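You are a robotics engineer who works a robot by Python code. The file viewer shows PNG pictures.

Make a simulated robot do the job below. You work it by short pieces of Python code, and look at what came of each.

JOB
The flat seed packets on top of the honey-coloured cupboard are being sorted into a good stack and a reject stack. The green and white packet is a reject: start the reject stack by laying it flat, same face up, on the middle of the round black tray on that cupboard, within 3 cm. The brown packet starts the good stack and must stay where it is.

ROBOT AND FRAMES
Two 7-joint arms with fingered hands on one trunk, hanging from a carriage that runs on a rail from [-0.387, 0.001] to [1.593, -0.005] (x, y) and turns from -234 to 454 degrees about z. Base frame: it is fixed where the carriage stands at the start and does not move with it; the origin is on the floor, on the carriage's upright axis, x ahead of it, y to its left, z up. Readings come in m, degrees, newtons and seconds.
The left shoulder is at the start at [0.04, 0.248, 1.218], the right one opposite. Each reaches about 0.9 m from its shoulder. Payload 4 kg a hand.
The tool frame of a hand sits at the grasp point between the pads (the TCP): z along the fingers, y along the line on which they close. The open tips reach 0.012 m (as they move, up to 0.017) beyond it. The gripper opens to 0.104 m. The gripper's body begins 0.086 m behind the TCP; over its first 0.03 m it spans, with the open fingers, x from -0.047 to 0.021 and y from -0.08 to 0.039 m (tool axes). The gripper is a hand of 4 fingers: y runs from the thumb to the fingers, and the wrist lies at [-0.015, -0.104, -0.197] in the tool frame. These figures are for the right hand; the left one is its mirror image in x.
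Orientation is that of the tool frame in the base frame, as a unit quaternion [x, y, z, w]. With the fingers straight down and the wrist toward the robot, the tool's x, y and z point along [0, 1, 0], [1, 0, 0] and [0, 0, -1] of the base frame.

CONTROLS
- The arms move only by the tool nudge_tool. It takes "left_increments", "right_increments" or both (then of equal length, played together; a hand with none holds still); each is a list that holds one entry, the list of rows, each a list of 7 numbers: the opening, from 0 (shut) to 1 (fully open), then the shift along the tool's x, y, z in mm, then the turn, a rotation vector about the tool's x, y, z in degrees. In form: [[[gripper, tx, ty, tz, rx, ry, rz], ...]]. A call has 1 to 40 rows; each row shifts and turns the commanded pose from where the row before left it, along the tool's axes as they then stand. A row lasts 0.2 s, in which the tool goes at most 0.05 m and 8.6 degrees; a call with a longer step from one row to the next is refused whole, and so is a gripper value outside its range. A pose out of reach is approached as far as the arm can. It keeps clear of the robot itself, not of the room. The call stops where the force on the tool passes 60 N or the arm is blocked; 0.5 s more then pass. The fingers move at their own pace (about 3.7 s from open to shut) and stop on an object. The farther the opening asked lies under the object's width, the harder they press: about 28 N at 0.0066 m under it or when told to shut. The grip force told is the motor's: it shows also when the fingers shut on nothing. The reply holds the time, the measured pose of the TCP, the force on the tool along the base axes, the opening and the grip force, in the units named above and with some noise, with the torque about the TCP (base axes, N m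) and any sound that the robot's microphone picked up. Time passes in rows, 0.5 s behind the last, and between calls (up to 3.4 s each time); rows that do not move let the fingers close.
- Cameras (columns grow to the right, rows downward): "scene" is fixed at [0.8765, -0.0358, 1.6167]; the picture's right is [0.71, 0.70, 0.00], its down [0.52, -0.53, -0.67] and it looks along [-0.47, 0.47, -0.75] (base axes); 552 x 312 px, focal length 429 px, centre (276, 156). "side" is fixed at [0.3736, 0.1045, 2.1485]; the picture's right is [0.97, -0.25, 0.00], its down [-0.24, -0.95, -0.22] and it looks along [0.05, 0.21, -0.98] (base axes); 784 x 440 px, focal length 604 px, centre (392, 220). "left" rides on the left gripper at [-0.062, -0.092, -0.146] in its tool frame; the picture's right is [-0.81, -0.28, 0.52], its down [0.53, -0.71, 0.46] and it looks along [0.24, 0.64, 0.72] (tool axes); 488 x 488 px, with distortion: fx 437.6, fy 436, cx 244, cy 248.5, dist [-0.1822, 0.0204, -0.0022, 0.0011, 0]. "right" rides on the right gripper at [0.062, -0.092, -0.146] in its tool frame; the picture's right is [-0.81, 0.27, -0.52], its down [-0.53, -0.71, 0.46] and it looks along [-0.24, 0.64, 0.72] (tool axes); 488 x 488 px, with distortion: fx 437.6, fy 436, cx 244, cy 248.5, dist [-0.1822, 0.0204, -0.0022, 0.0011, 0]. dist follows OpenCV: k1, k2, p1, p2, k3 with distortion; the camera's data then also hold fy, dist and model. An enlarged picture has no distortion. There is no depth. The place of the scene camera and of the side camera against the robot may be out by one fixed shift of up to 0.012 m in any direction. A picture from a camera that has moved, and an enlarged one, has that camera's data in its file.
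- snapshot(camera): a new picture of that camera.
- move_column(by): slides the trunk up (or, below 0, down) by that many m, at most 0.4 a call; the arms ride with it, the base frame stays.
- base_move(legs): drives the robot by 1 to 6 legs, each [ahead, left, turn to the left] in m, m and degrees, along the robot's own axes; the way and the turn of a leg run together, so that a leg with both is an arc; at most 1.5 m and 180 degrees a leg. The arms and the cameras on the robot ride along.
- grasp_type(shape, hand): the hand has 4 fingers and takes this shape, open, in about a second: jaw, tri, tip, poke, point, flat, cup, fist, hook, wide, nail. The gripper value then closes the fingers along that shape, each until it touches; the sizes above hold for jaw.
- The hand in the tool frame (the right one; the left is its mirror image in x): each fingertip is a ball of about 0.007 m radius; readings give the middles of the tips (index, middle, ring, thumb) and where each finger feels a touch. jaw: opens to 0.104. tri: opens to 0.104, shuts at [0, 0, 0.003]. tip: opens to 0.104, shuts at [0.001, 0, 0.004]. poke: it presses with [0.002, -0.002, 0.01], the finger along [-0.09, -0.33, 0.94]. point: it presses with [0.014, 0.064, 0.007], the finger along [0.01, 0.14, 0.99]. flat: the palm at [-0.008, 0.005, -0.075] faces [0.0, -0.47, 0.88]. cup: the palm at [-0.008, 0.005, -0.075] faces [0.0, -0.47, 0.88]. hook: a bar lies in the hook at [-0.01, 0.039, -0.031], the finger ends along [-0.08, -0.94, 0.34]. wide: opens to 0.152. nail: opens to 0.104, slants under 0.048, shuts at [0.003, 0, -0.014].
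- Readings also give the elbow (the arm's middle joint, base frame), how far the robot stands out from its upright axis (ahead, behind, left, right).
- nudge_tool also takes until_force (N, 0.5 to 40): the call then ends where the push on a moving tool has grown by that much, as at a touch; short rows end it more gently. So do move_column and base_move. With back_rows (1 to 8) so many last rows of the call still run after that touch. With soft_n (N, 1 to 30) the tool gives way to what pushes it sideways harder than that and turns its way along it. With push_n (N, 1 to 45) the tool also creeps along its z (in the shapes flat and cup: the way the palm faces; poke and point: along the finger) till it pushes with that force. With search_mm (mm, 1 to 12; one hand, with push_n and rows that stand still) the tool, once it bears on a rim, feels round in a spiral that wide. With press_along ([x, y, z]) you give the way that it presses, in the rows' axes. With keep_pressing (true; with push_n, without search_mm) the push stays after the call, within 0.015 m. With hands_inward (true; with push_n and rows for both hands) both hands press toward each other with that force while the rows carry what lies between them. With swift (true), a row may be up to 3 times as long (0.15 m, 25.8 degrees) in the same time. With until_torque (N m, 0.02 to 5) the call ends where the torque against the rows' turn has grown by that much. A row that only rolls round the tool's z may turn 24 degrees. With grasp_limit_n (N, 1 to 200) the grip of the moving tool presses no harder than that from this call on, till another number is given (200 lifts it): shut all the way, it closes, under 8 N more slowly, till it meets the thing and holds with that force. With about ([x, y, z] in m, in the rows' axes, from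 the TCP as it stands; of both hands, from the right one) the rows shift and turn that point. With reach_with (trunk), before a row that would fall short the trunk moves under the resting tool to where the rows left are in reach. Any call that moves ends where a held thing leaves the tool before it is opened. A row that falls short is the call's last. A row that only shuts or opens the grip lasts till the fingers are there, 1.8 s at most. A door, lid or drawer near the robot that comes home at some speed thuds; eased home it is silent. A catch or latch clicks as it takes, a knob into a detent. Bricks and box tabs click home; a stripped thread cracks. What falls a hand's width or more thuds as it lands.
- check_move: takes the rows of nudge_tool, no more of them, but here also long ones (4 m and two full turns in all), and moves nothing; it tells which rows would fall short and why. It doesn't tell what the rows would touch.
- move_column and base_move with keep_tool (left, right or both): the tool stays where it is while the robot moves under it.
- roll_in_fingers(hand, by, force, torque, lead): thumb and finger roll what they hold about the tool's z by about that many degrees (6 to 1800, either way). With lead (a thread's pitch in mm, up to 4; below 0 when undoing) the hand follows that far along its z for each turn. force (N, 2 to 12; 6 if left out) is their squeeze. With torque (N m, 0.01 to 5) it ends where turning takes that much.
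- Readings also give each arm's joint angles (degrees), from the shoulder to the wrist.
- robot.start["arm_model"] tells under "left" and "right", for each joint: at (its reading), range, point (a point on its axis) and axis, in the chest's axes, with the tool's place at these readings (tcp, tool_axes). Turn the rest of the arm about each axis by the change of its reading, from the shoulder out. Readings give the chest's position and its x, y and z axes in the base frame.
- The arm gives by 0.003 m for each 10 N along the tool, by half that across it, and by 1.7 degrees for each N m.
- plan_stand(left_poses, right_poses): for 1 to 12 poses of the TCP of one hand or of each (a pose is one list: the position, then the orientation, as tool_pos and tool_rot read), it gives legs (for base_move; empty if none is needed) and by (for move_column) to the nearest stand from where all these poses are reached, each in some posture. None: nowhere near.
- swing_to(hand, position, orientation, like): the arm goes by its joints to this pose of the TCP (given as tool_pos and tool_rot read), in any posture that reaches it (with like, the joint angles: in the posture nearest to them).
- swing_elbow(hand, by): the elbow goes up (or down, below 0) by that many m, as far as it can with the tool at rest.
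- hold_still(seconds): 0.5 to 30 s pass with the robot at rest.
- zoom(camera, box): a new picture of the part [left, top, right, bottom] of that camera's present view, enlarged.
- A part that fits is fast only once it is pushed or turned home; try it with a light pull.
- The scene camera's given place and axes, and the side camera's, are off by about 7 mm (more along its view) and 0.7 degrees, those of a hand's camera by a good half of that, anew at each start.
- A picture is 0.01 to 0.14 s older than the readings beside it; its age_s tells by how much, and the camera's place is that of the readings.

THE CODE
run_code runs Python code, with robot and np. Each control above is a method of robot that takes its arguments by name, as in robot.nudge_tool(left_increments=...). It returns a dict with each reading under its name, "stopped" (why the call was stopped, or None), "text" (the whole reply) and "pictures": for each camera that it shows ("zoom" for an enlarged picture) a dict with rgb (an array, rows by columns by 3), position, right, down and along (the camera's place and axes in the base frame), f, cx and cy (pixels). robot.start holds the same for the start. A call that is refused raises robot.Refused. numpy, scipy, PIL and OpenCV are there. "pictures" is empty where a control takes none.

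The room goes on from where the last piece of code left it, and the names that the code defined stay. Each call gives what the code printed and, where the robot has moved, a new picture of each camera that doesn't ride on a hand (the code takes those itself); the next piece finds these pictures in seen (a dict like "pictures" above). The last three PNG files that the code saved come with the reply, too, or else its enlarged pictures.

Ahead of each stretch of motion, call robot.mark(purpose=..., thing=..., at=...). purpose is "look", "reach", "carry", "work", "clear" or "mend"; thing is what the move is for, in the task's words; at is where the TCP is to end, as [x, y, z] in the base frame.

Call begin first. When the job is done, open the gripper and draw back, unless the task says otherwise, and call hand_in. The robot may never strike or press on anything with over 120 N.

Request:
begin()

```text
The code runs in /workdir/runs/start0.
time: 0.0
left_tool_pos: [0.3751, 0.5102, 0.9596]
left_tool_rot: [0.707, 0.707, 0.0, 0.0]
left_ft_force: [0.3, -0.6, 0.1]
left_ft_torque: [-0.02, -0.02, -0.02]
left_finger_gap: 0.1036
left_grip_force: 0.0
left_shape: jaw
left_fingertips: [[-0.006, 0.0586, 0.0033], [0.0109, 0.06, 0.0041], [0.0277, 0.0598, 0.0005], [0.0, -0.0594, 0.0021]]
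left_joint angles: [16.4, 4.8, 52.3, 125.1, 21.0, -114.3, -40.9]
left_elbow: [0.1489, 0.3008, 0.9144]
right_tool_pos: [0.6363, 0.0015, 1.0888]
right_tool_rot: [0.707, 0.707, 0.0, 0.001]
right_ft_force: [0.4, 0.1, 0.1]
right_ft_torque: [-0.02, -0.01, -0.04]
right_finger_gap: 0.1037
right_grip_force: 0.1
right_shape: jaw
right_fingertips: [[0.0063, 0.058, 0.0032], [-0.0107, 0.059, 0.0048], [-0.0282, 0.059, -0.0006], [0.0, -0.0593, 0.0014]]
right_joint angles: [84.1, 15.6, -71.5, 82.4, -131.2, 88.4, -119.5]
right_elbow: [0.3558, -0.3076, 1.1977]
trunk travel left (down, up): [-0.34, 0.423]
robot x, y, heading: [0.0022, 0.0014, 0.1]
stands out: [0.713, 0.094, 0.58, 0.383]
chest position: [0.0006, 0.0002, 1.2176]
chest axes: [[1.0, 0.0, 0.0], [0.0, 1.0, 0.0], [0.0, 0.0, 1.0]]
at 0 s; pictures: scene, side
```

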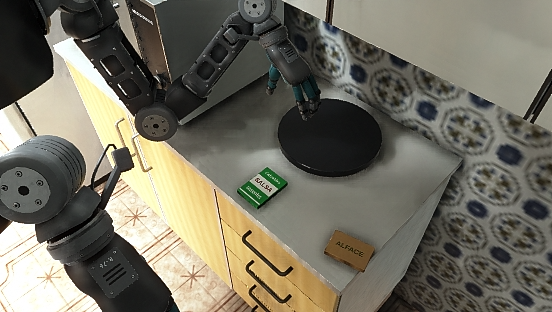

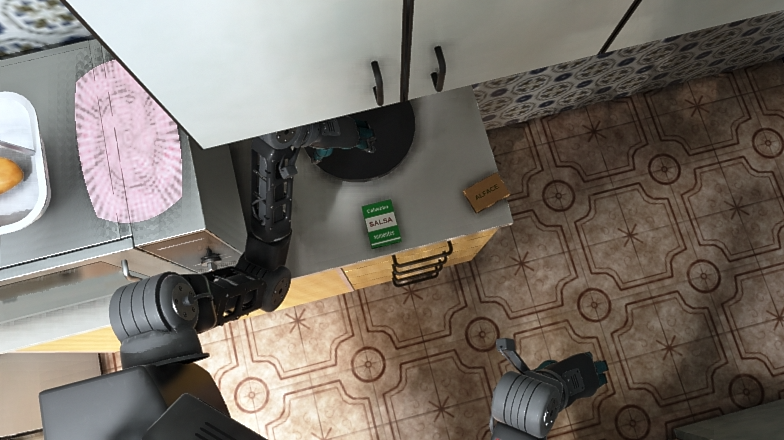

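```python
from PIL import Image
print(robot.start.keys())
for k,v in robot.start['pictures'].items():
    print(k,{a:b for a,b in v.items() if a!='rgb'})
print(robot.start['arm_model'])
z1=robot.zoom(camera='scene',box=[220,150,310,225])
z2=robot.zoom(camera='side',box=[335,180,435,270])
print(z1['text'])
for n,z in (('z1',z1),('z2',z2)):
    p=z['pictures']['zoom']; print({a:b for a,b in p.items() if a!='rgb'},p['rgb'].shape)
    Image.fromarray(p['rgb']).save(n+'.png')
s=robot.snapshot(camera='left')
print(s['pictures'].keys())
Image.fromarray(s['pictures']['left']['rgb']).save('l.png')
```

```text
dict_keys(['stopped', 'text', 'time', 'left_tool_pos', 'left_tool_rot', 'left_ft_force', 'left_ft_torque', 'left_finger_gap', 'left_grip_force', 'left_shape', 'left_fingertips', 'left_joint angles', 'left_elbow', 'right_tool_pos', 'right_tool_rot', 'right_ft_force', 'right_ft_torque', 'right_finger_gap', 'right_grip_force', 'right_shape', 'right_fingertips', 'right_joint angles', 'right_elbow', 'trunk travel left (down, up)', 'robot x, y, heading', 'stands out', 'chest position', 'chest axes', 'pictures', 'arm_model'])
scene {'position': array([ 0.8765, -0.0358,  1.6167]), 'right': array([0.7112, 0.703 , 0.    ]), 'down': array([ 0.5242, -0.5302, -0.6664]), 'along': array([-0.4685,  0.4739, -0.7456]), 'f': 428.6, 'cx': 276.0, 'cy': 156.0, 'age_s': 0.014}
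right {'position': array([0.5434, 0.0649, 1.2342]), 'right': array([ 0.2744, -0.8098,  0.5185]), 'down': array([-0.7131, -0.5332, -0.4551]), 'along': array([ 0.6451, -0.2449, -0.7239]), 'f': 437.6, 'cx': 244.0, 'cy': 248.5, 'fy': 436.0, 'dist': array([-0.1822,  0.0204, -0.0022,  0.0011,  0.    ]), 'model': 'radial', 'age_s': 0.016}
left {'position': array([0.284 , 0.4481, 1.1058]), 'right': array([-0.276 , -0.8107, -0.5164]), 'down': array([-0.7129,  0.5329, -0.4557]), 'along': array([ 0.6446,  0.2424, -0.725 ]), 'f': 437.6, 'cx': 244.0, 'cy': 248.5, 'fy': 436.0, 'dist': array([-0.1822,  0.0204, -0.0022,  0.0011,  0.    ]), 'model': 'radial', 'age_s': 0.034}
side {'position': array([0.3736, 0.1045, 2.1485]), 'right': array([ 0.968 , -0.2508,  0.    ]), 'down': array([-0.2448, -0.9451, -0.2163]), 'along': array([ 0.0542,  0.2094, -0.9763]), 'f': 604.4, 'cx': 392.0, 'cy': 220.0, 'age_s': 0.042}
{'left': {'at': [16.43, 4.84, 52.34, 125.11, 21.0, -114.34, -40.91], 'range': [[-66.0, 170.0], [-23.0, 147.0], [-147.0, 147.0], [2.0, 144.0], [-164.0, 164.0], [-115.0, 115.0], [-172.0, 172.0]], 'point': [[0.04, 0.1765, 0.0], [0.04, 0.2483, 0.0], [0.0674, 0.2565, -0.093], [0.1489, 0.2999, -0.3028], [0.1999, 0.3831, -0.239], [0.2721, 0.5258, -0.0613], [0.3052, 0.5258, -0.1052]], 'axis': [[0.0, -1.0, 0.0], [0.9592, 0.0, 0.2828], [-0.2818, -0.0844, 0.9558], [0.7739, -0.6088, 0.1744], [-0.3018, -0.5968, -0.7435], [0.523, -0.7557, 0.3943], [-0.6019, 0.0001, 0.7986]], 'slides': [False, False, False, False, False, False, False], 'tcp': [0.3765, 0.5107, -0.2586], 'tool_axes': [[0.0, 1.0, -0.0001], [1.0, 0.0, 0.0001], [0.0001, -0.0001, -1.0]]}, 'right': {'at': [84.08, 15.57, -71.5, 82.36, -131.16, 88.39, -119.49], 'range': [[-66.0, 170.0], [-23.0, 147.0], [-147.0, 147.0], [2.0, 144.0], [-164.0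, 164.0], [-115.0, 115.0], [-172.0, 172.0]], 'point': [[0.04, -0.1765, 0.0], [0.04, -0.2483, 0.0], [0.1333, -0.2744, -0.0097], [0.3597, -0.3073, -0.0233], [0.4339, -0.2214, 0.0032], [0.5321, -0.0135, 0.0686], [0.5652, -0.0135, 0.0247]], 'axis': [[0.0, -1.0, 0.0], [-0.1032, 0.0, -0.9947], [0.9582, -0.2684, -0.0994], [0.0131, -0.3057, 0.952], [0.4107, 0.8697, 0.2736], [-0.695, 0.4929, -0.5235], [0.6015, -0.0004, -0.7989]], 'slides': [False, False, False, False, False, False, False], 'tcp': [0.6365, 0.0015, -0.1287], 'tool_axes': [[0.0008, 1.0, 0.0001], [1.0, -0.0008, -0.0004], [-0.0004, 0.0001, -1.0]]}}
4.16 times; it has an f, cx and cy of its own
{'position': array([ 0.8765, -0.0358,  1.6167]), 'right': array([0.7112, 0.703 , 0.    ]), 'down': array([ 0.5242, -0.5302, -0.6664]), 'along': array([-0.4685,  0.4739, -0.7456]), 'f': 1783.0, 'cx': 321.8, 'cy': 25.0, 'age_s': 0.014} (312, 552, 3)
{'position': array([0.3736, 0.1045, 2.1485]), 'right': array([ 0.968 , -0.2508,  0.    ]), 'down': array([-0.2448, -0.9451, -0.2163]), 'along': array([ 0.0542,  0.2094, -0.9763]), 'f': 2955.1, 'cx': 426.2, 'cy': 195.6, 'age_s': 0.042} (440, 784, 3)
dict_keys(['left'])
at 0 s; pictures: z1.png, z2.png, l.png
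```

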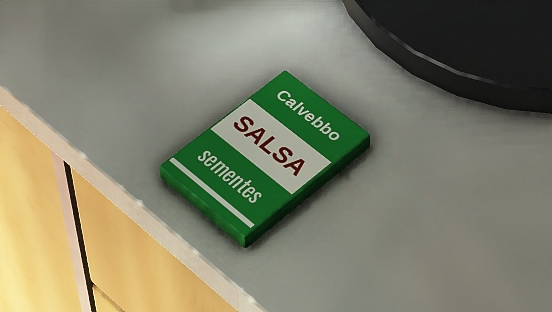

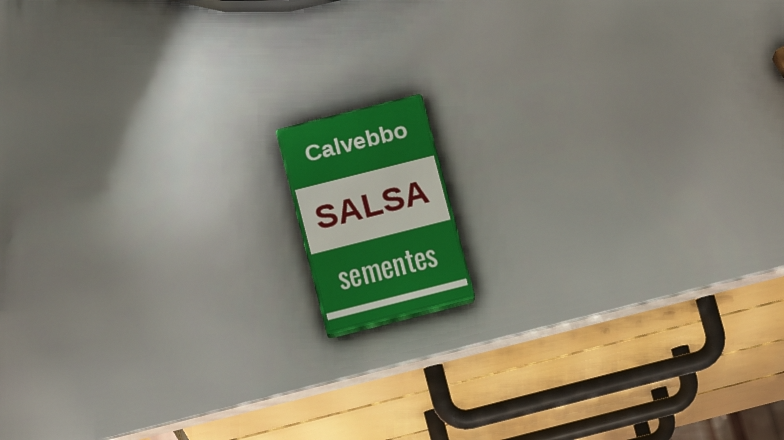

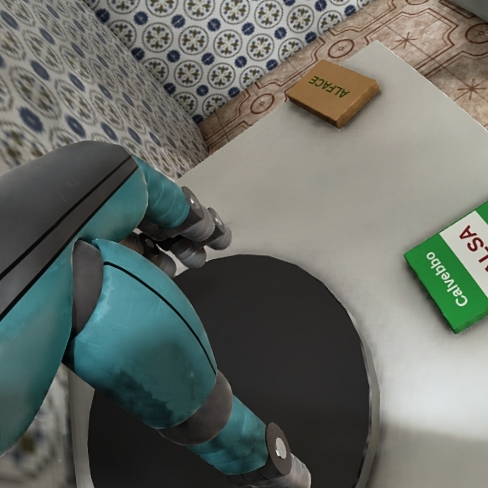

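```python
import cv2
from scipy.spatial.transform import Rotation as R
def ray(p,u,v):
    if 'dist' in p:
        K=np.array([[p['f'],0,p['cx']],[0,p['fy'],p['cy']],[0,0,1]])
        x,y=cv2.undistortPointsIter(np.array([[[u,v]]],float),K,np.array(p['dist']),None,None,(3,100,1e-9))[0,0]
    else:
        x,y=(u-p['cx'])/p['f'],(v-p['cy'])/p['f']
    d=p['along']+x*p['right']+y*p['down']
    return np.array(p['position']),d/np.linalg.norm(d)
def tri(*rs):
    A=np.zeros((3,3));b=np.zeros(3)
    for o,d in rs:
        M=np.eye(3)-np.outer(d,d);A+=M;b+=M@o
    X=np.linalg.solve(A,b)
    return X,[round(float(np.linalg.norm(np.cross(X-o,d))),4) for o,d in rs]
def onz(p,u,v,z):
    o,d=ray(p,u,v);return o+d*(z-o[2])/d[2]
def proj(p,X):
    d=np.array(X)-p['position'];x,y,z=d@p['right'],d@p['down'],d@p['along']
    if 'dist' in p:
        K=np.array([[p['f'],0,p['cx']],[0,p['fy'],p['cy']],[0,0,1]])
        return cv2.projectPoints(np.array([[x,y,z]]),np.zeros(3),np.zeros(3),K,np.array(p['dist']))[0][0,0]
    return np.array([p['cx']+p['f']*x/z,p['cy']+p['f']*y/z])
np.set_printoptions(precision=4,suppress=True)
P1=z1['pictures']['zoom'];P2=z2['pictures']['zoom'];PL=s['pictures']['left']
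c1=[(285,70),(370,134),(245,236),(160,166)]
c2=[(276,129),(421,94),(473,297),(328,332)]
for a,b in zip(c1,c2): print(tri(ray(P1,*a),ray(P2,*b)))
print(tri(ray(P1,*c1[0]),ray(P2,*c2[0]),ray(PL,456,332)))
print(tri(ray(P1,*c1[1]),ray(P2,*c2[1]),ray(PL,405,254)))
z3=robot.zoom(camera='scene',box=[260,85,400,185])
z4=robot.zoom(camera='side',box=[280,80,440,195])
P3=z3['pictures']['zoom'];P4=z4['pictures']['zoom']
def save(p,n,k=2):
    im=Image.fromarray(p['rgb']);im.resize((im.width*k,im.height*k),Image.BICUBIC).save(n)
save(P3,'z3.png');save(P4,'z4.png',1);save(P1,'z1.png')
```

```text
(array([0.3863, 0.4342, 0.8195]), [0.0037, 0.0037])
(array([0.4554, 0.4335, 0.8209]), [0.0033, 0.0033])
(array([0.4549, 0.3354, 0.8195]), [0.003, 0.003])
(array([0.3865, 0.3357, 0.8191]), [0.0038, 0.0038])
(array([0.3838, 0.4339, 0.8161]), [0.0015, 0.0061, 0.0046])
(array([0.4533, 0.4335, 0.8167]), [0.0015, 0.0056, 0.0043])
at 0 s; pictures: z3.png, z4.png, z1.png
```

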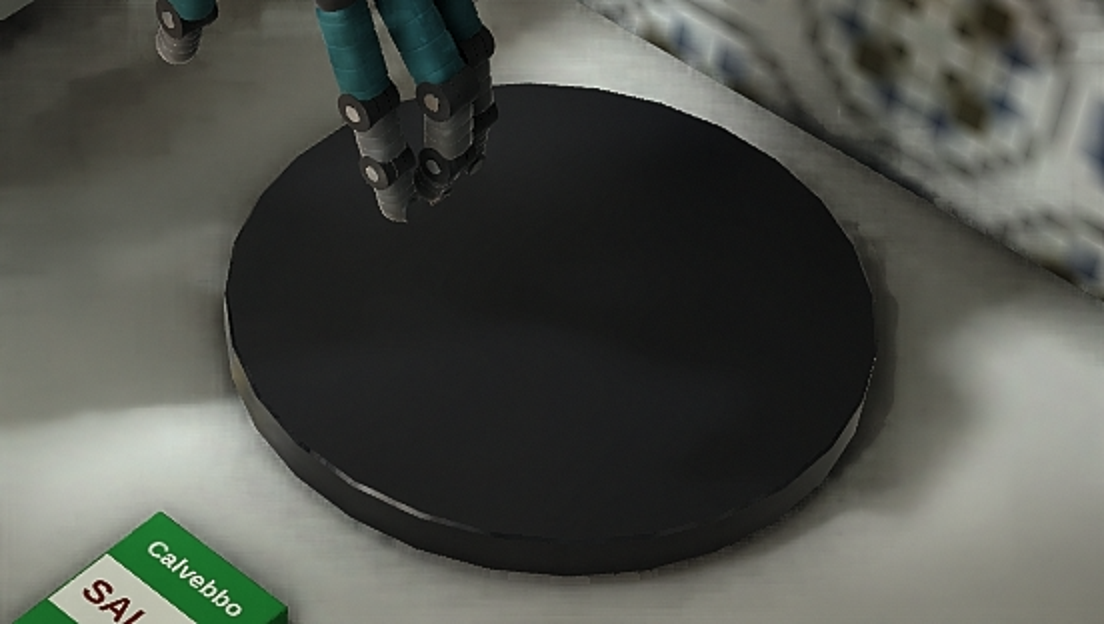

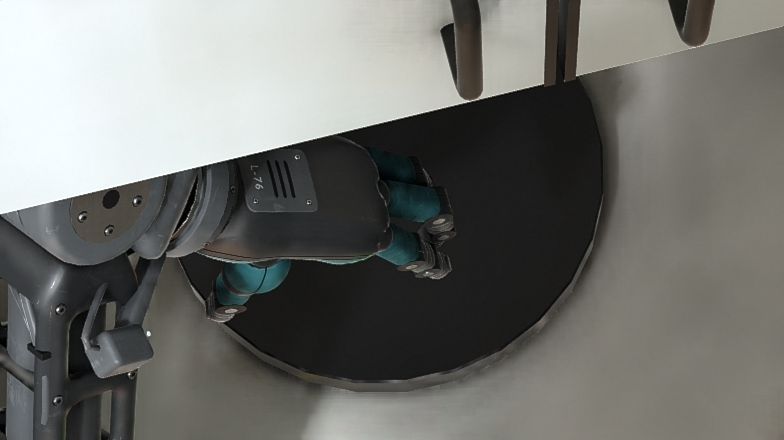

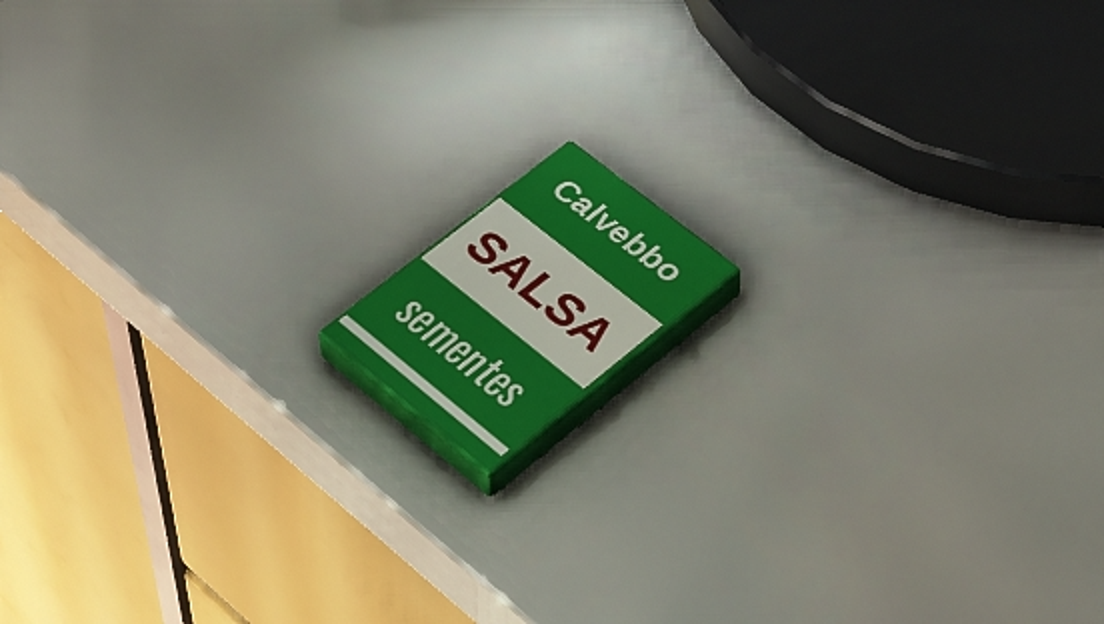

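```python
from scipy.optimize import least_squares
e3=np.array([(226,290),(234,243),(262,195),(300,156),(345,127),(530,83),(600,88),(660,101),(720,123),(775,155),(820,196),(855,245),(873,297),(875,355),(862,400),(820,455),(740,505),(640,533),(540,538),(440,521),(350,482),(290,435),(245,370)])/2
e4=np.array([(580,85),(597,125),(603,175),(598,220),(580,268),(545,315),(490,355),(430,377),(370,381),(310,373),(250,345),(200,295),(182,262)])
eL=np.array([(205,260),(245,254),(290,262),(320,280),(345,312),(360,350),(369,395),(368,440),(360,480),(90,420),(88,460)])
for z in (0.82,0.825,0.83,0.835):
    for n,p,e in (('scene',P3,e3),('side',P4,e4),('left',PL,eL)):
        pts=np.array([onz(p,u,v,z)[:2] for u,v in e])
        r=least_squares(lambda c:np.linalg.norm(pts-c[:2],axis=1)-c[2],[.4,.6,.12])
        print(z,n,r.x,np.std(r.fun).round(4))
for z in (0.81,0.815,0.82):
    print(z,onz(PL,456,332,z),onz(PL,405,254,z),onz(P1,*c1[0],z),onz(P1,*c1[1],z),onz(P2,*c2[0],z),onz(P2,*c2[1],z))
save(robot.start['pictures']['scene'],'sc.png',3);save(robot.start['pictures']['side'],'si.png',2);save(PL,'l.png',2)
```

```text
0.82 scene [0.4166 0.6299 0.1356] 0.0011
0.82 side [0.4266 0.6296 0.1342] 0.0007
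0.82 left [0.4223 0.624  0.1357] 0.0012
0.825 scene [0.4195 0.6258 0.1347] 0.0011
0.825 side [0.4264 0.6277 0.1337] 0.0006
0.825 left [0.4198 0.6209 0.1333] 0.0012
0.83 scene [0.4224 0.6216 0.1339] 0.0011
0.83 side [0.4262 0.6257 0.1331] 0.0006
0.83 left [0.4174 0.6178 0.1309] 0.0012
0.835 scene [0.4253 0.6174 0.133 ] 0.001
0.835 side [0.426  0.6237 0.1326] 0.0006
0.835 left [0.415  0.6148 0.1286] 0.0011
0.81 [0.3821 0.4306 0.81  ] [0.4537 0.4301 0.81  ] [0.3793 0.4361 0.81  ] [0.4485 0.4366 0.81  ] [0.3881 0.4399 0.81  ] [0.4578 0.4393 0.81  ]
0.815 [0.3805 0.4309 0.815 ] [0.4508 0.4304 0.815 ] [0.3823 0.4332 0.815 ] [0.4511 0.4337 0.815 ] [0.388  0.4387 0.815 ] [0.4574 0.438  0.815 ]
0.82 [0.3788 0.4312 0.82  ] [0.4479 0.4307 0.82  ] [0.3854 0.4303 0.82  ] [0.4538 0.4308 0.82  ] [0.388  0.4374 0.82  ] [0.4571 0.4368 0.82  ]
at 0 s; pictures: sc.png, si.png, l.png
```

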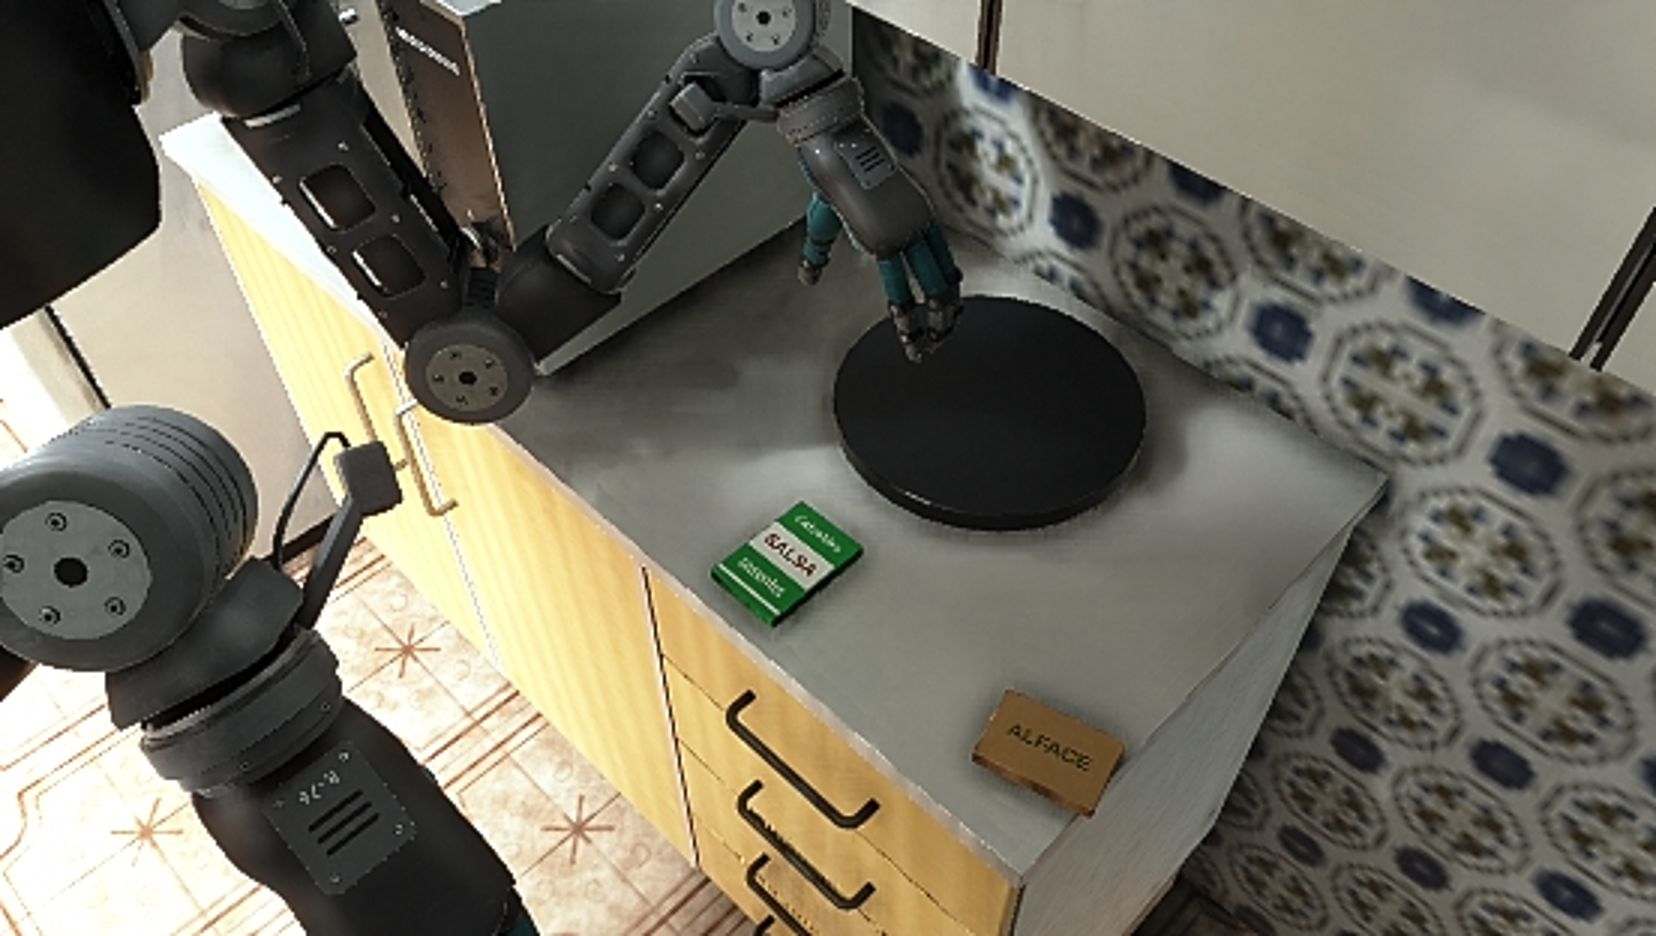

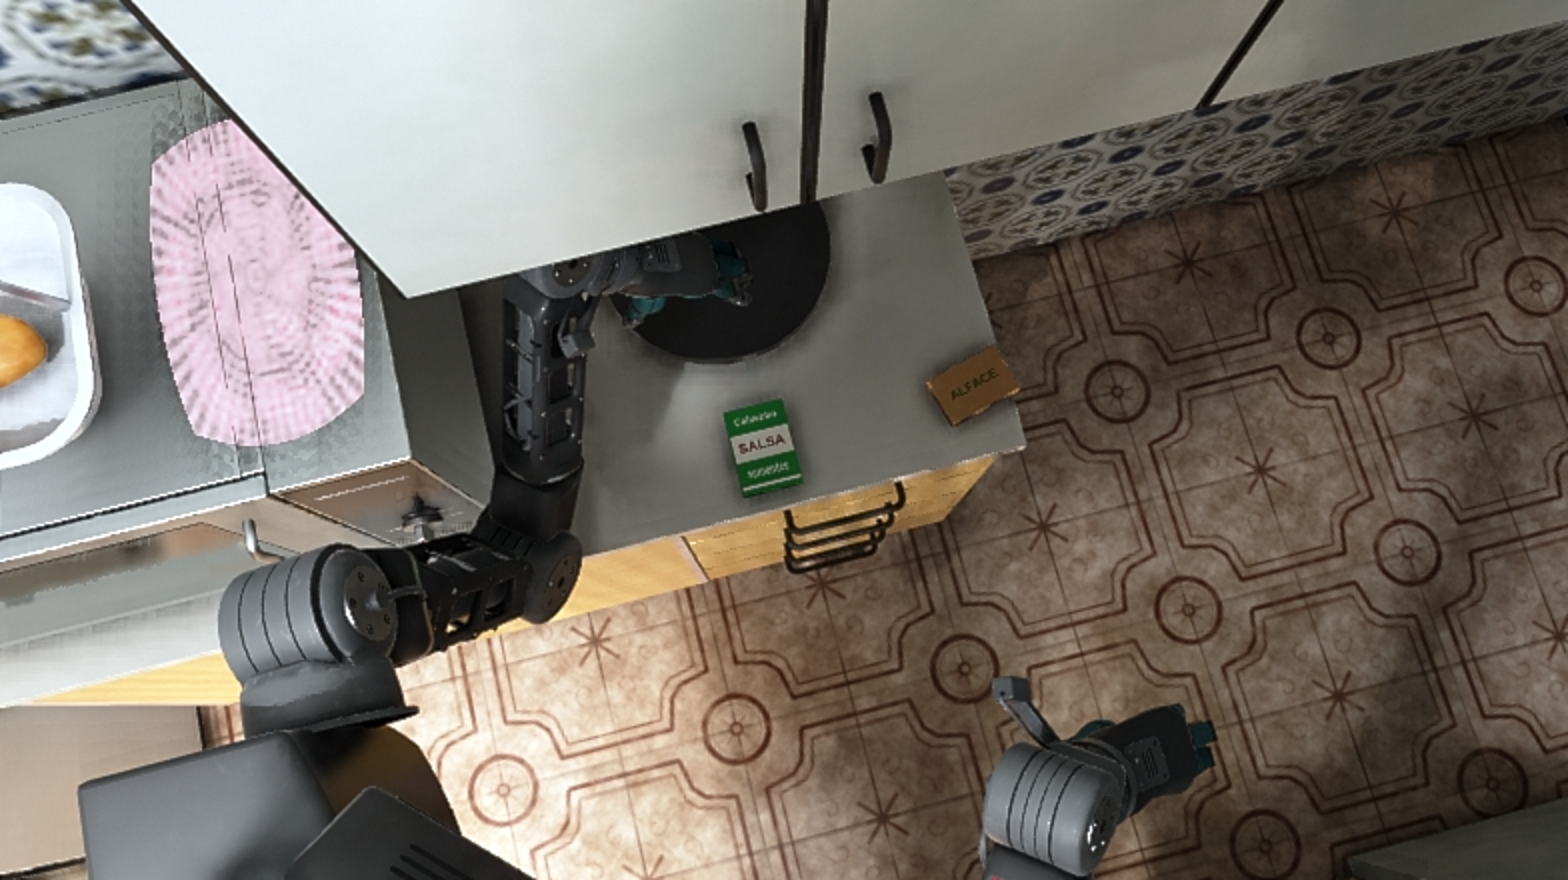

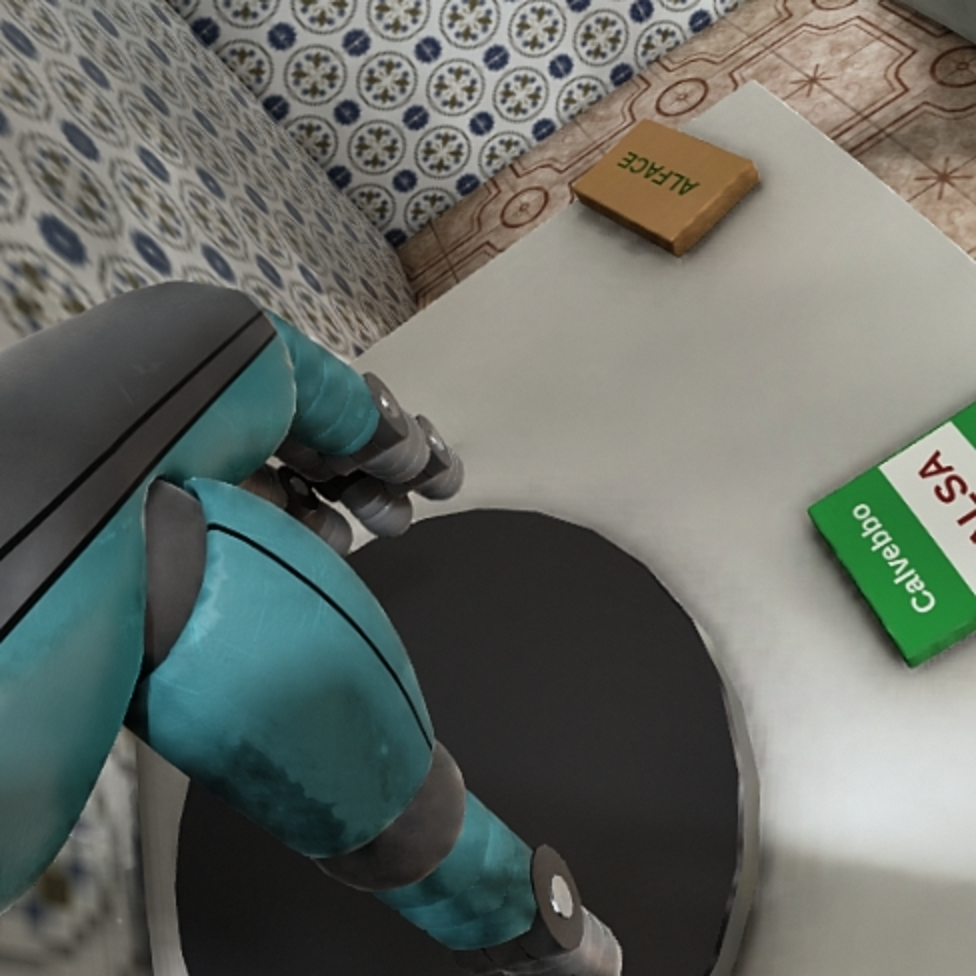

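```python
SC=robot.start['pictures']['scene'];SI=robot.start['pictures']['side']
print('oven top front corner',tri(ray(SC,462/3,15/3),ray(SI,412/2,459/2)))
print('oven bottom front',onz(SC,540/3,373/3,0.804),onz(SC,805/3,218/3,0.804))
print('counter corner',tri(ray(SC,1020/3,875/3),ray(SI,1025/2,446/2),ray(PL,752/2,81/2)))
print('wall cupboard',tri(ray(SC,985/3,70/3),ray(SI,808/2,203/2)))
print('brown',tri(ray(SC,1008/3,690/3),ray(SI,927/2,380/2)))
AM=robot.start['arm_model']['left']
def fk(q,chest=np.array([0.0006,0.0002,1.2176])):
    Rm=np.eye(3);t=np.zeros(3);pts=[]
    for i in range(7):
        p=np.array(AM['point'][i]);a=np.array(AM['axis'][i])
        pts.append(Rm@p+t+chest)
        Ri=R.from_rotvec(a/np.linalg.norm(a)*np.radians(q[i]-AM['at'][i])).as_matrix()
        t=t+Rm@(p-Ri@p);Rm=Rm@Ri
    return Rm@np.array(AM['tcp'])+t+chest,Rm@np.array(AM['tool_axes']).T,np.array(pts)
lo,hi=np.array(AM['range']).T
def ik(P,Rt,q0):
    def f(q):
        p,Rm,_=fk(q)
        return np.r_[(p-P)*1000,np.degrees(R.from_matrix(Rt.T@Rm).as_rotvec())*5,(q-q0)*0.02]
    return least_squares(f,np.clip(q0,lo+.01,hi-.01),bounds=(lo,hi)).x
Rd=np.array([[0,1,0],[1,0,0],[0,0,-1.]])
q=np.array(AM['at']);cur=np.array(robot.start['left_tool_pos'])
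way=[[.418,.378,.86],[.418,.378,.82],[.418,.40,.88],[.42,.615,.88],[.42,.615,.84]]
rows=[]
for w in way:
    for a in np.linspace(0,1,10)[1:]:
        q=ik(cur+(w-cur)*a,Rd,q)
    rows.append([0.85,*(Rd.T@(w-cur)*1000),0,0,0])
    cur=np.array(w);print(w,q.round(0),fk(q)[2][3])
print(robot.check_move(left_increments=[rows])['text'])
```

```text
oven top front corner (array([0.1244, 0.3732, 1.1674]), [0.0037, 0.0037])
oven bottom front [0.0986 0.3792 0.804 ] [0.1072 0.7088 0.804 ]
counter corner (array([0.7103, 0.3158, 0.8006]), [0.0017, 0.0031, 0.0015])
wall cupboard (array([0.4904, 0.4834, 1.2331]), [0.0036, 0.0036])
brown (array([0.6203, 0.413 , 0.8199]), [0.0038, 0.0038])
[0.418, 0.378, 0.86] [  3. -16.  36. 129.   8. -92. -38.] [0.0838 0.174  0.9033]
[0.418, 0.378, 0.82] [  0. -18.  36. 125.   9. -86. -40.] [0.068  0.1667 0.9033]
[0.418, 0.4, 0.88] [  6. -13.  38. 129.  10. -97. -38.] [0.1003 0.1956 0.9016]
[0.42, 0.615, 0.88] [ 18.  14.  55.  98.  24. -98. -50.] [0.1527 0.3538 0.9303]
[0.42, 0.615, 0.84] [ 16.  13.  56.  95.  24. -93. -52.] [0.1437 0.3437 0.9235]
every row is in reach
left fingertips at the last pose, as now bent (base frame): [[0.479, 0.61, 0.836], [0.48, 0.627, 0.835], [0.481, 0.644, 0.839], [0.362, 0.616, 0.837]]
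at 0 s; pictures: scene, side
```

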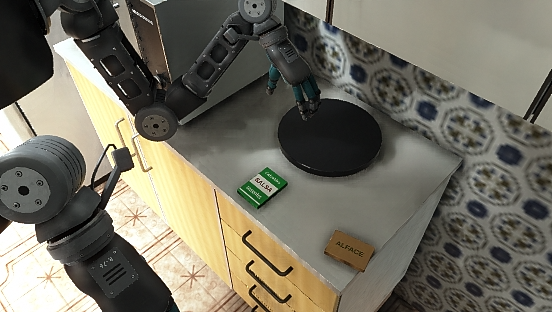

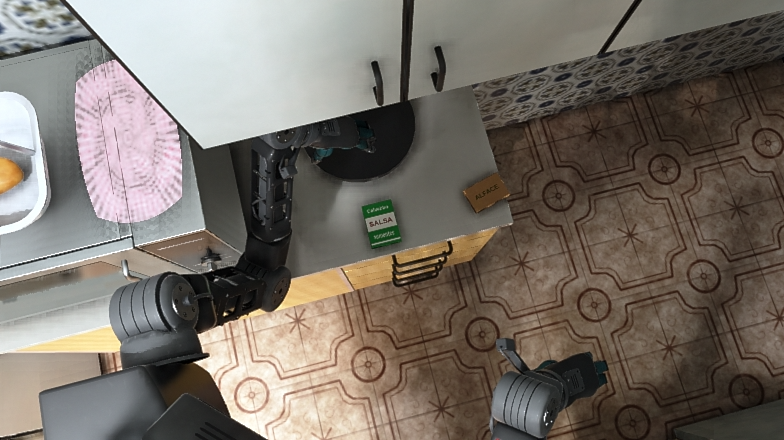

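```python
def show(r,h='left'):
    print('stopped',r['stopped'],'t',r['time'])
    print('\n'.join(l for l in r['text'].split('\n') if not l.startswith('right_')))
def rows_to(P0,R0,poses,grips):
    rows=[];P=np.array(P0,float);Rm=R0
    for (p,r),g in zip(poses,grips):
        rows.append([float(g),*map(float,Rm.T@(np.array(p)-P)*1000),*map(float,np.degrees(R.from_matrix(Rm.T@r).as_rotvec()))])
        P=np.array(p,float);Rm=r
    return rows
def pose(r): return np.array(r['left_tool_pos']),R.from_quat(r['left_tool_rot']).as_matrix()
T=np.array([.417,.383,.858])
robot.mark(purpose='reach',thing='green and white packet',at=T.tolist())
r=robot.grasp_type(shape='tri',hand='left');print(r['left_fingertips'],r['left_tool_pos'],r['left_tool_rot'])
P0,R0=pose(r)
n=9
ss=[(1-np.cos(np.pi*i/n))/2 for i in range(1,n+1)]
C=np.array([T[0],T[1],.92])
poses=[((1-s)**2*P0+2*s*(1-s)*C+s*s*T,R0@R.from_rotvec(R.from_matrix(R0.T@Rd).as_rotvec()*s).as_matrix()) for s in ss]
rows=rows_to(P0,R0,poses,[0.82]*n)
c=robot.check_move(left_increments=[rows]);print(c['text'])
if 'every row is in reach' in c['text']:
    r=robot.nudge_tool(left_increments=[rows]);show(r)
    PL2=robot.snapshot(camera='left')['pictures']['left'];save(PL2,'l.png',2)
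    P5=robot.zoom(camera='scene',box=[200,130,330,225])['pictures']['zoom'];save(P5,'z5.png',2)
```

```text
[[-0.0096, 0.0587, 0.0032], [0.009, 0.0598, 0.0034], [0.0248, -0.0074, -0.0506], [0.0, -0.0594, 0.0021]] [0.3751, 0.5101, 0.9596] [0.707, 0.707, 0.0, 0.0]
every row is in reach
left fingertips at the last pose, as now bent (base frame): [[0.476, 0.375, 0.855], [0.477, 0.393, 0.854], [0.41, 0.409, 0.909], [0.359, 0.384, 0.856]]
stopped stopped in row 6 (left hand): the arm was blocked (forearm on something outside); the commanded pose is now the measured one t 3.2
time: 3.2
left_tool_pos: [0.4078, 0.4334, 0.9295]
left_tool_rot: [0.708, 0.706, -0.002, 0.004]
left_ft_force: [-0.3, -0.8, -0.6]
left_ft_torque: [-0.02, 0.02, 0.03]
left_finger_gap: 0.0846
left_grip_force: 0.1
left_shape: tri
left_fingertips: [[-0.0089, 0.0488, 0.0032], [0.0074, 0.05, 0.0042], [0.025, -0.007, -0.0549], [0.0001, -0.0496, 0.0035]]
left_joint angles: [4.9, 2.5, 38.3, 130.1, 22.2, -104.1, -27.0]
left_elbow: [0.0926, 0.2783, 0.8983]
left joints allow a turn about the tool's z of: [200.0, -70.0]
the left forearm leant on something, up to 54 N
trunk travel left (down, up): [-0.34, 0.423]
robot x, y, heading: [0.002, 0.001, 0.2]
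stands out: [0.712, 0.094, 0.503, 0.383]
chest position: [0.0009, 0.0011, 1.2184]
chest axes: [[1.0, -0.0019, -0.0001], [0.0019, 1.0, 0.0001], [0.0001, -0.0001, 1.0]]
hardest press of base, trunk or arm so far: 53 N
stops so far: 1
stopped in row 6 (left hand): the arm was blocked (forearm on something outside); the commanded pose is now the measured one
at 3 s; hardest press of base, trunk or arm so far: 53 N; pictures: scene, side, l.png, z5.png
```

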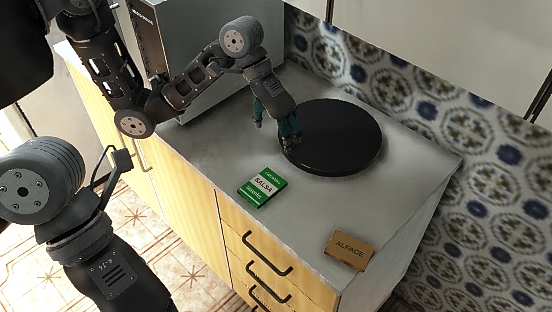

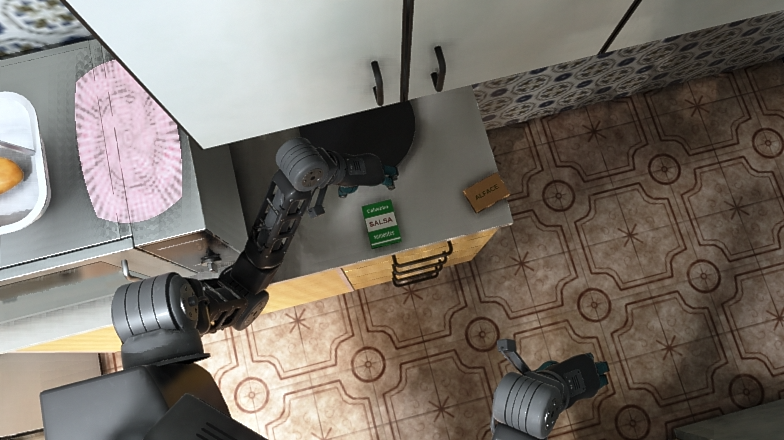

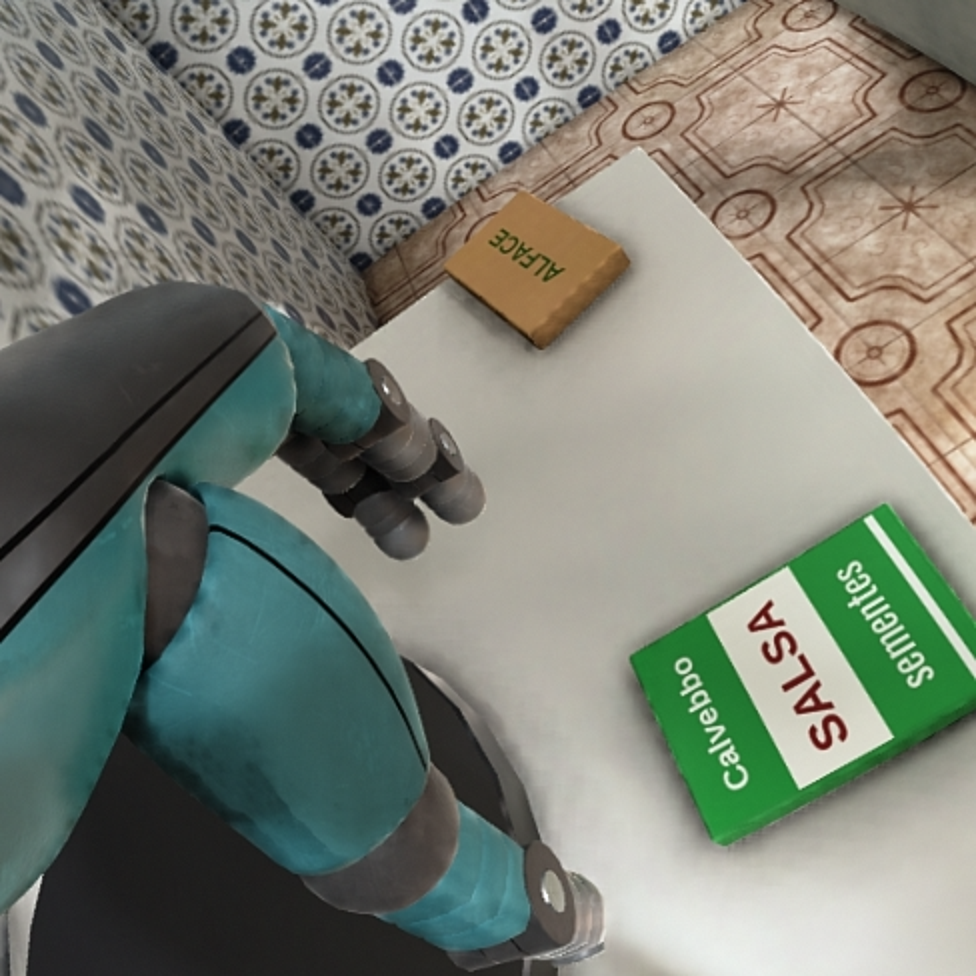

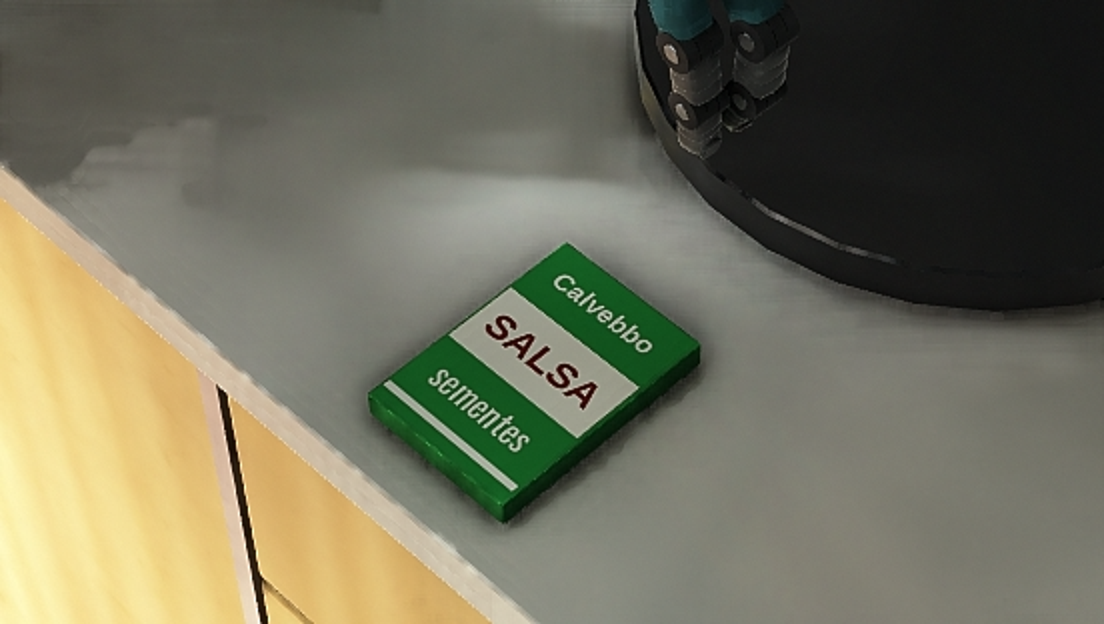

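```python
Pa=robot.zoom(camera='scene',box=[100,40,230,150])['pictures']['zoom']
Pb=robot.zoom(camera='side',box=[170,205,320,335])['pictures']['zoom']
def saveg(p,n,k=2,g=0.55):
    a=((p['rgb']/255.)**g*255).astype(np.uint8)
    im=Image.fromarray(a);im.resize((im.width*k,im.height*k),Image.BICUBIC).save(n)
saveg(Pa,'a.png',3);saveg(Pb,'b.png',2)
q=np.array(r['left_joint angles']);print(fk(q))
```

```text
(array([0.4052, 0.4347, 0.9299]), array([[ 0.0016,  1.    ,  0.0041],
       [ 1.    , -0.0016, -0.0085],
       [-0.0085,  0.0041, -1.    ]]), array([[0.0406, 0.1767, 1.2176],
       [0.0406, 0.2485, 1.2176],
       [0.0489, 0.2527, 1.1207],
       [0.0923, 0.2816, 0.8975],
       [0.1705, 0.3451, 0.9562],
       [0.3   , 0.4516, 1.1266],
       [0.3333, 0.4512, 1.0829]]))
at 3 s; hardest press of base, trunk or arm so far: 53 N; pictures: a.png, b.png
```

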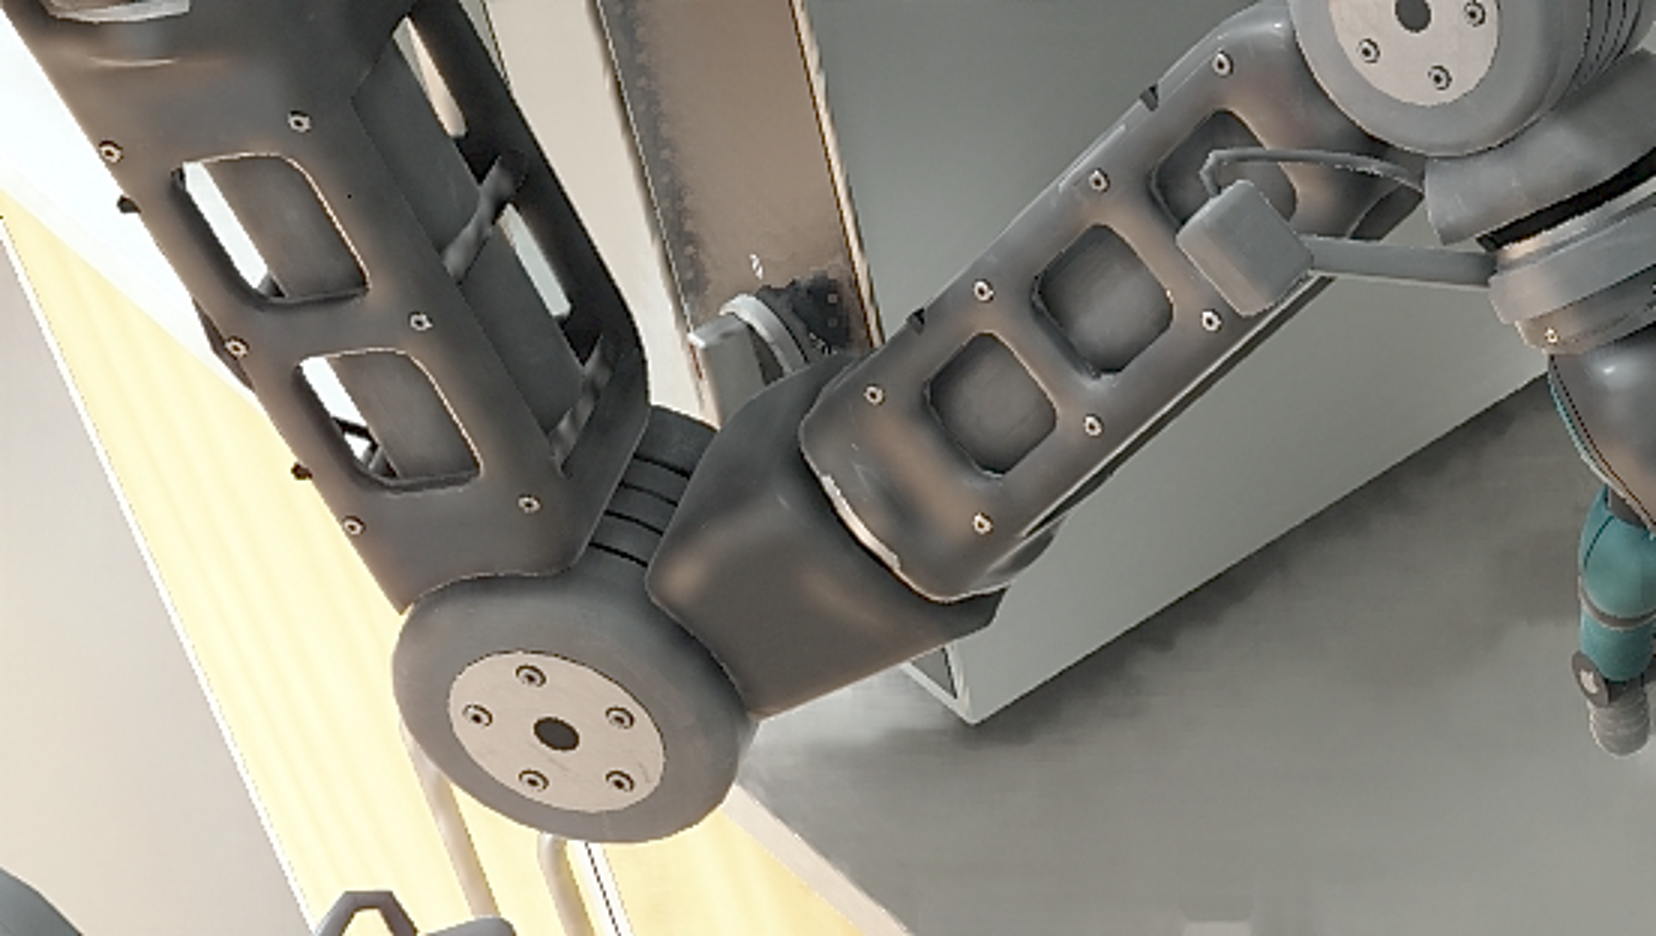

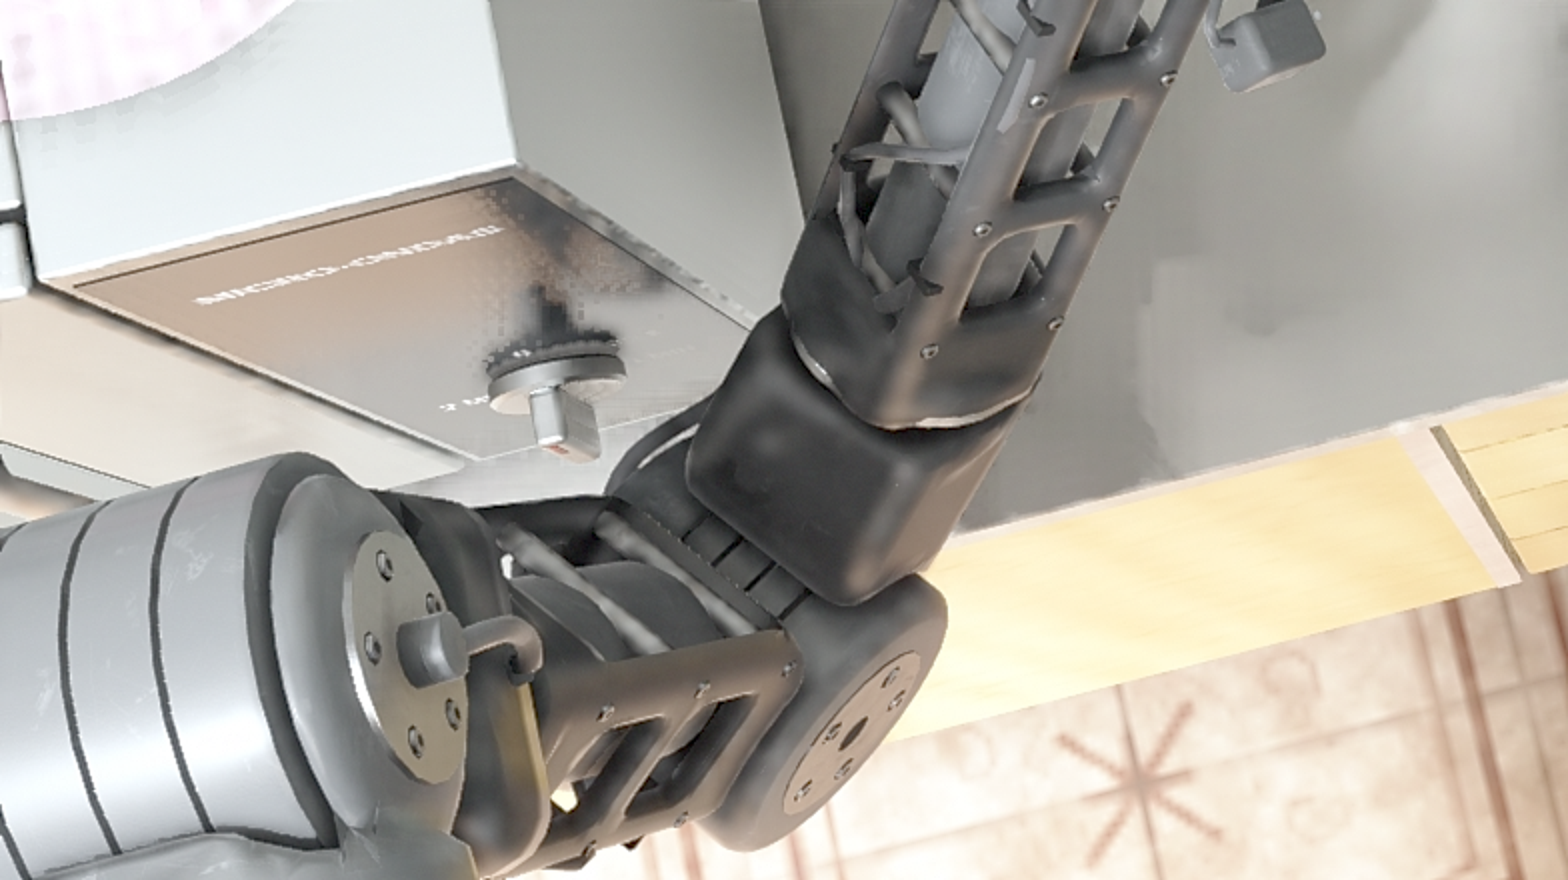

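```python
print({k:v for k,v in c.items() if k not in('pictures',)})
print(r['right_joint angles'],r['right_tool_pos'])
a=cv2.cvtColor(SI['rgb'],cv2.COLOR_RGB2GRAY).astype(np.float32);b=cv2.cvtColor(seen['side']['rgb'],cv2.COLOR_RGB2GRAY).astype(np.float32)
print('microwave shift px',cv2.phaseCorrelate(a[150:250,0:215].copy(),b[150:250,0:215].copy()))
print('knob',tri(ray(Pa,692/3,340/3),ray(Pb,548/2,445/2)))
for z in (1.12,1.14,1.167):print(onz(Pb,520/2,165/2,z),onz(SC,462/3,15/3,z))
print('elbow cap',tri(ray(Pa,556/3,733/3),ray(Pb,853/2,735/2)))
for z in (.804,.815,.825):print(onz(Pa,975/3,722/3,z))
# packet from the two hand-camera views
print(tri(ray(PL,911/2,665/2),ray(PL2,716/2,843/2)),tri(ray(PL,809/2,510/2),ray(PL2,631/2,658/2)))
for z in (.81,.815,.82):
    print(z,[onz(PL2,u/2,v/2,z)[:2] for u,v in ((716,843),(631,658),(886,503))])
qd=R.from_matrix(Rd).as_quat().tolist()
ps=robot.plan_stand(left_poses=[[.417,.383,.815]+qd,[.42,.62,.835]+qd]);print(ps if ps is None else {k:v for k,v in ps.items() if k!='pictures'})
```

```text
{'stopped': None, 'text': 'every row is in reach\nleft fingertips at the last pose, as now bent (base frame): [[0.476, 0.375, 0.855], [0.477, 0.393, 0.854], [0.41, 0.409, 0.909], [0.359, 0.384, 0.856]]', 'every row is in reach': '', 'left fingertips at the last pose, as now bent (base frame)': [[0.476, 0.375, 0.855], [0.477, 0.393, 0.854], [0.41, 0.409, 0.909], [0.359, 0.384, 0.856]]}
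[84.1, 15.6, -71.5, 82.4, -131.2, 88.4, -119.5] [0.6382, 0.0003, 1.089]
microwave shift px ((0.03427101441246805, -0.010525607223328848), 0.9444248886461611)
knob (array([0.0632, 0.3474, 0.9552]), [0.004, 0.004])
[0.1138 0.39   1.12  ] [0.0445 0.4121 1.12  ]
[0.1189 0.3844 1.14  ] [0.078 0.394 1.14 ]
[0.1257 0.3769 1.167 ] [0.1233 0.3697 1.167 ]
elbow cap (array([0.1231, 0.2485, 0.9061]), [0.0036, 0.0036])
[0.1047 0.3824 0.804 ]
[0.1152 0.3767 0.815 ]
[0.1247 0.3716 0.825 ]
(array([0.3818, 0.4314, 0.8127]), [0.0007, 0.0007]) (array([0.4498, 0.4312, 0.8159]), [0.0, 0.0])
0.81 [array([0.3832, 0.4322]), array([0.4529, 0.4325]), array([0.4538, 0.3331])]
0.815 [array([0.3819, 0.4311]), array([0.4503, 0.4314]), array([0.4511, 0.3338])]
0.82 [array([0.3806, 0.43  ]), array([0.4477, 0.4303]), array([0.4485, 0.3346])]
{'stopped': None, 'text': 'legs: []\nby: 0.0', 'legs': [], 'by': 0.0}
at 3 s; hardest press of base, trunk or arm so far: 53 N; pictures: scene, side
```

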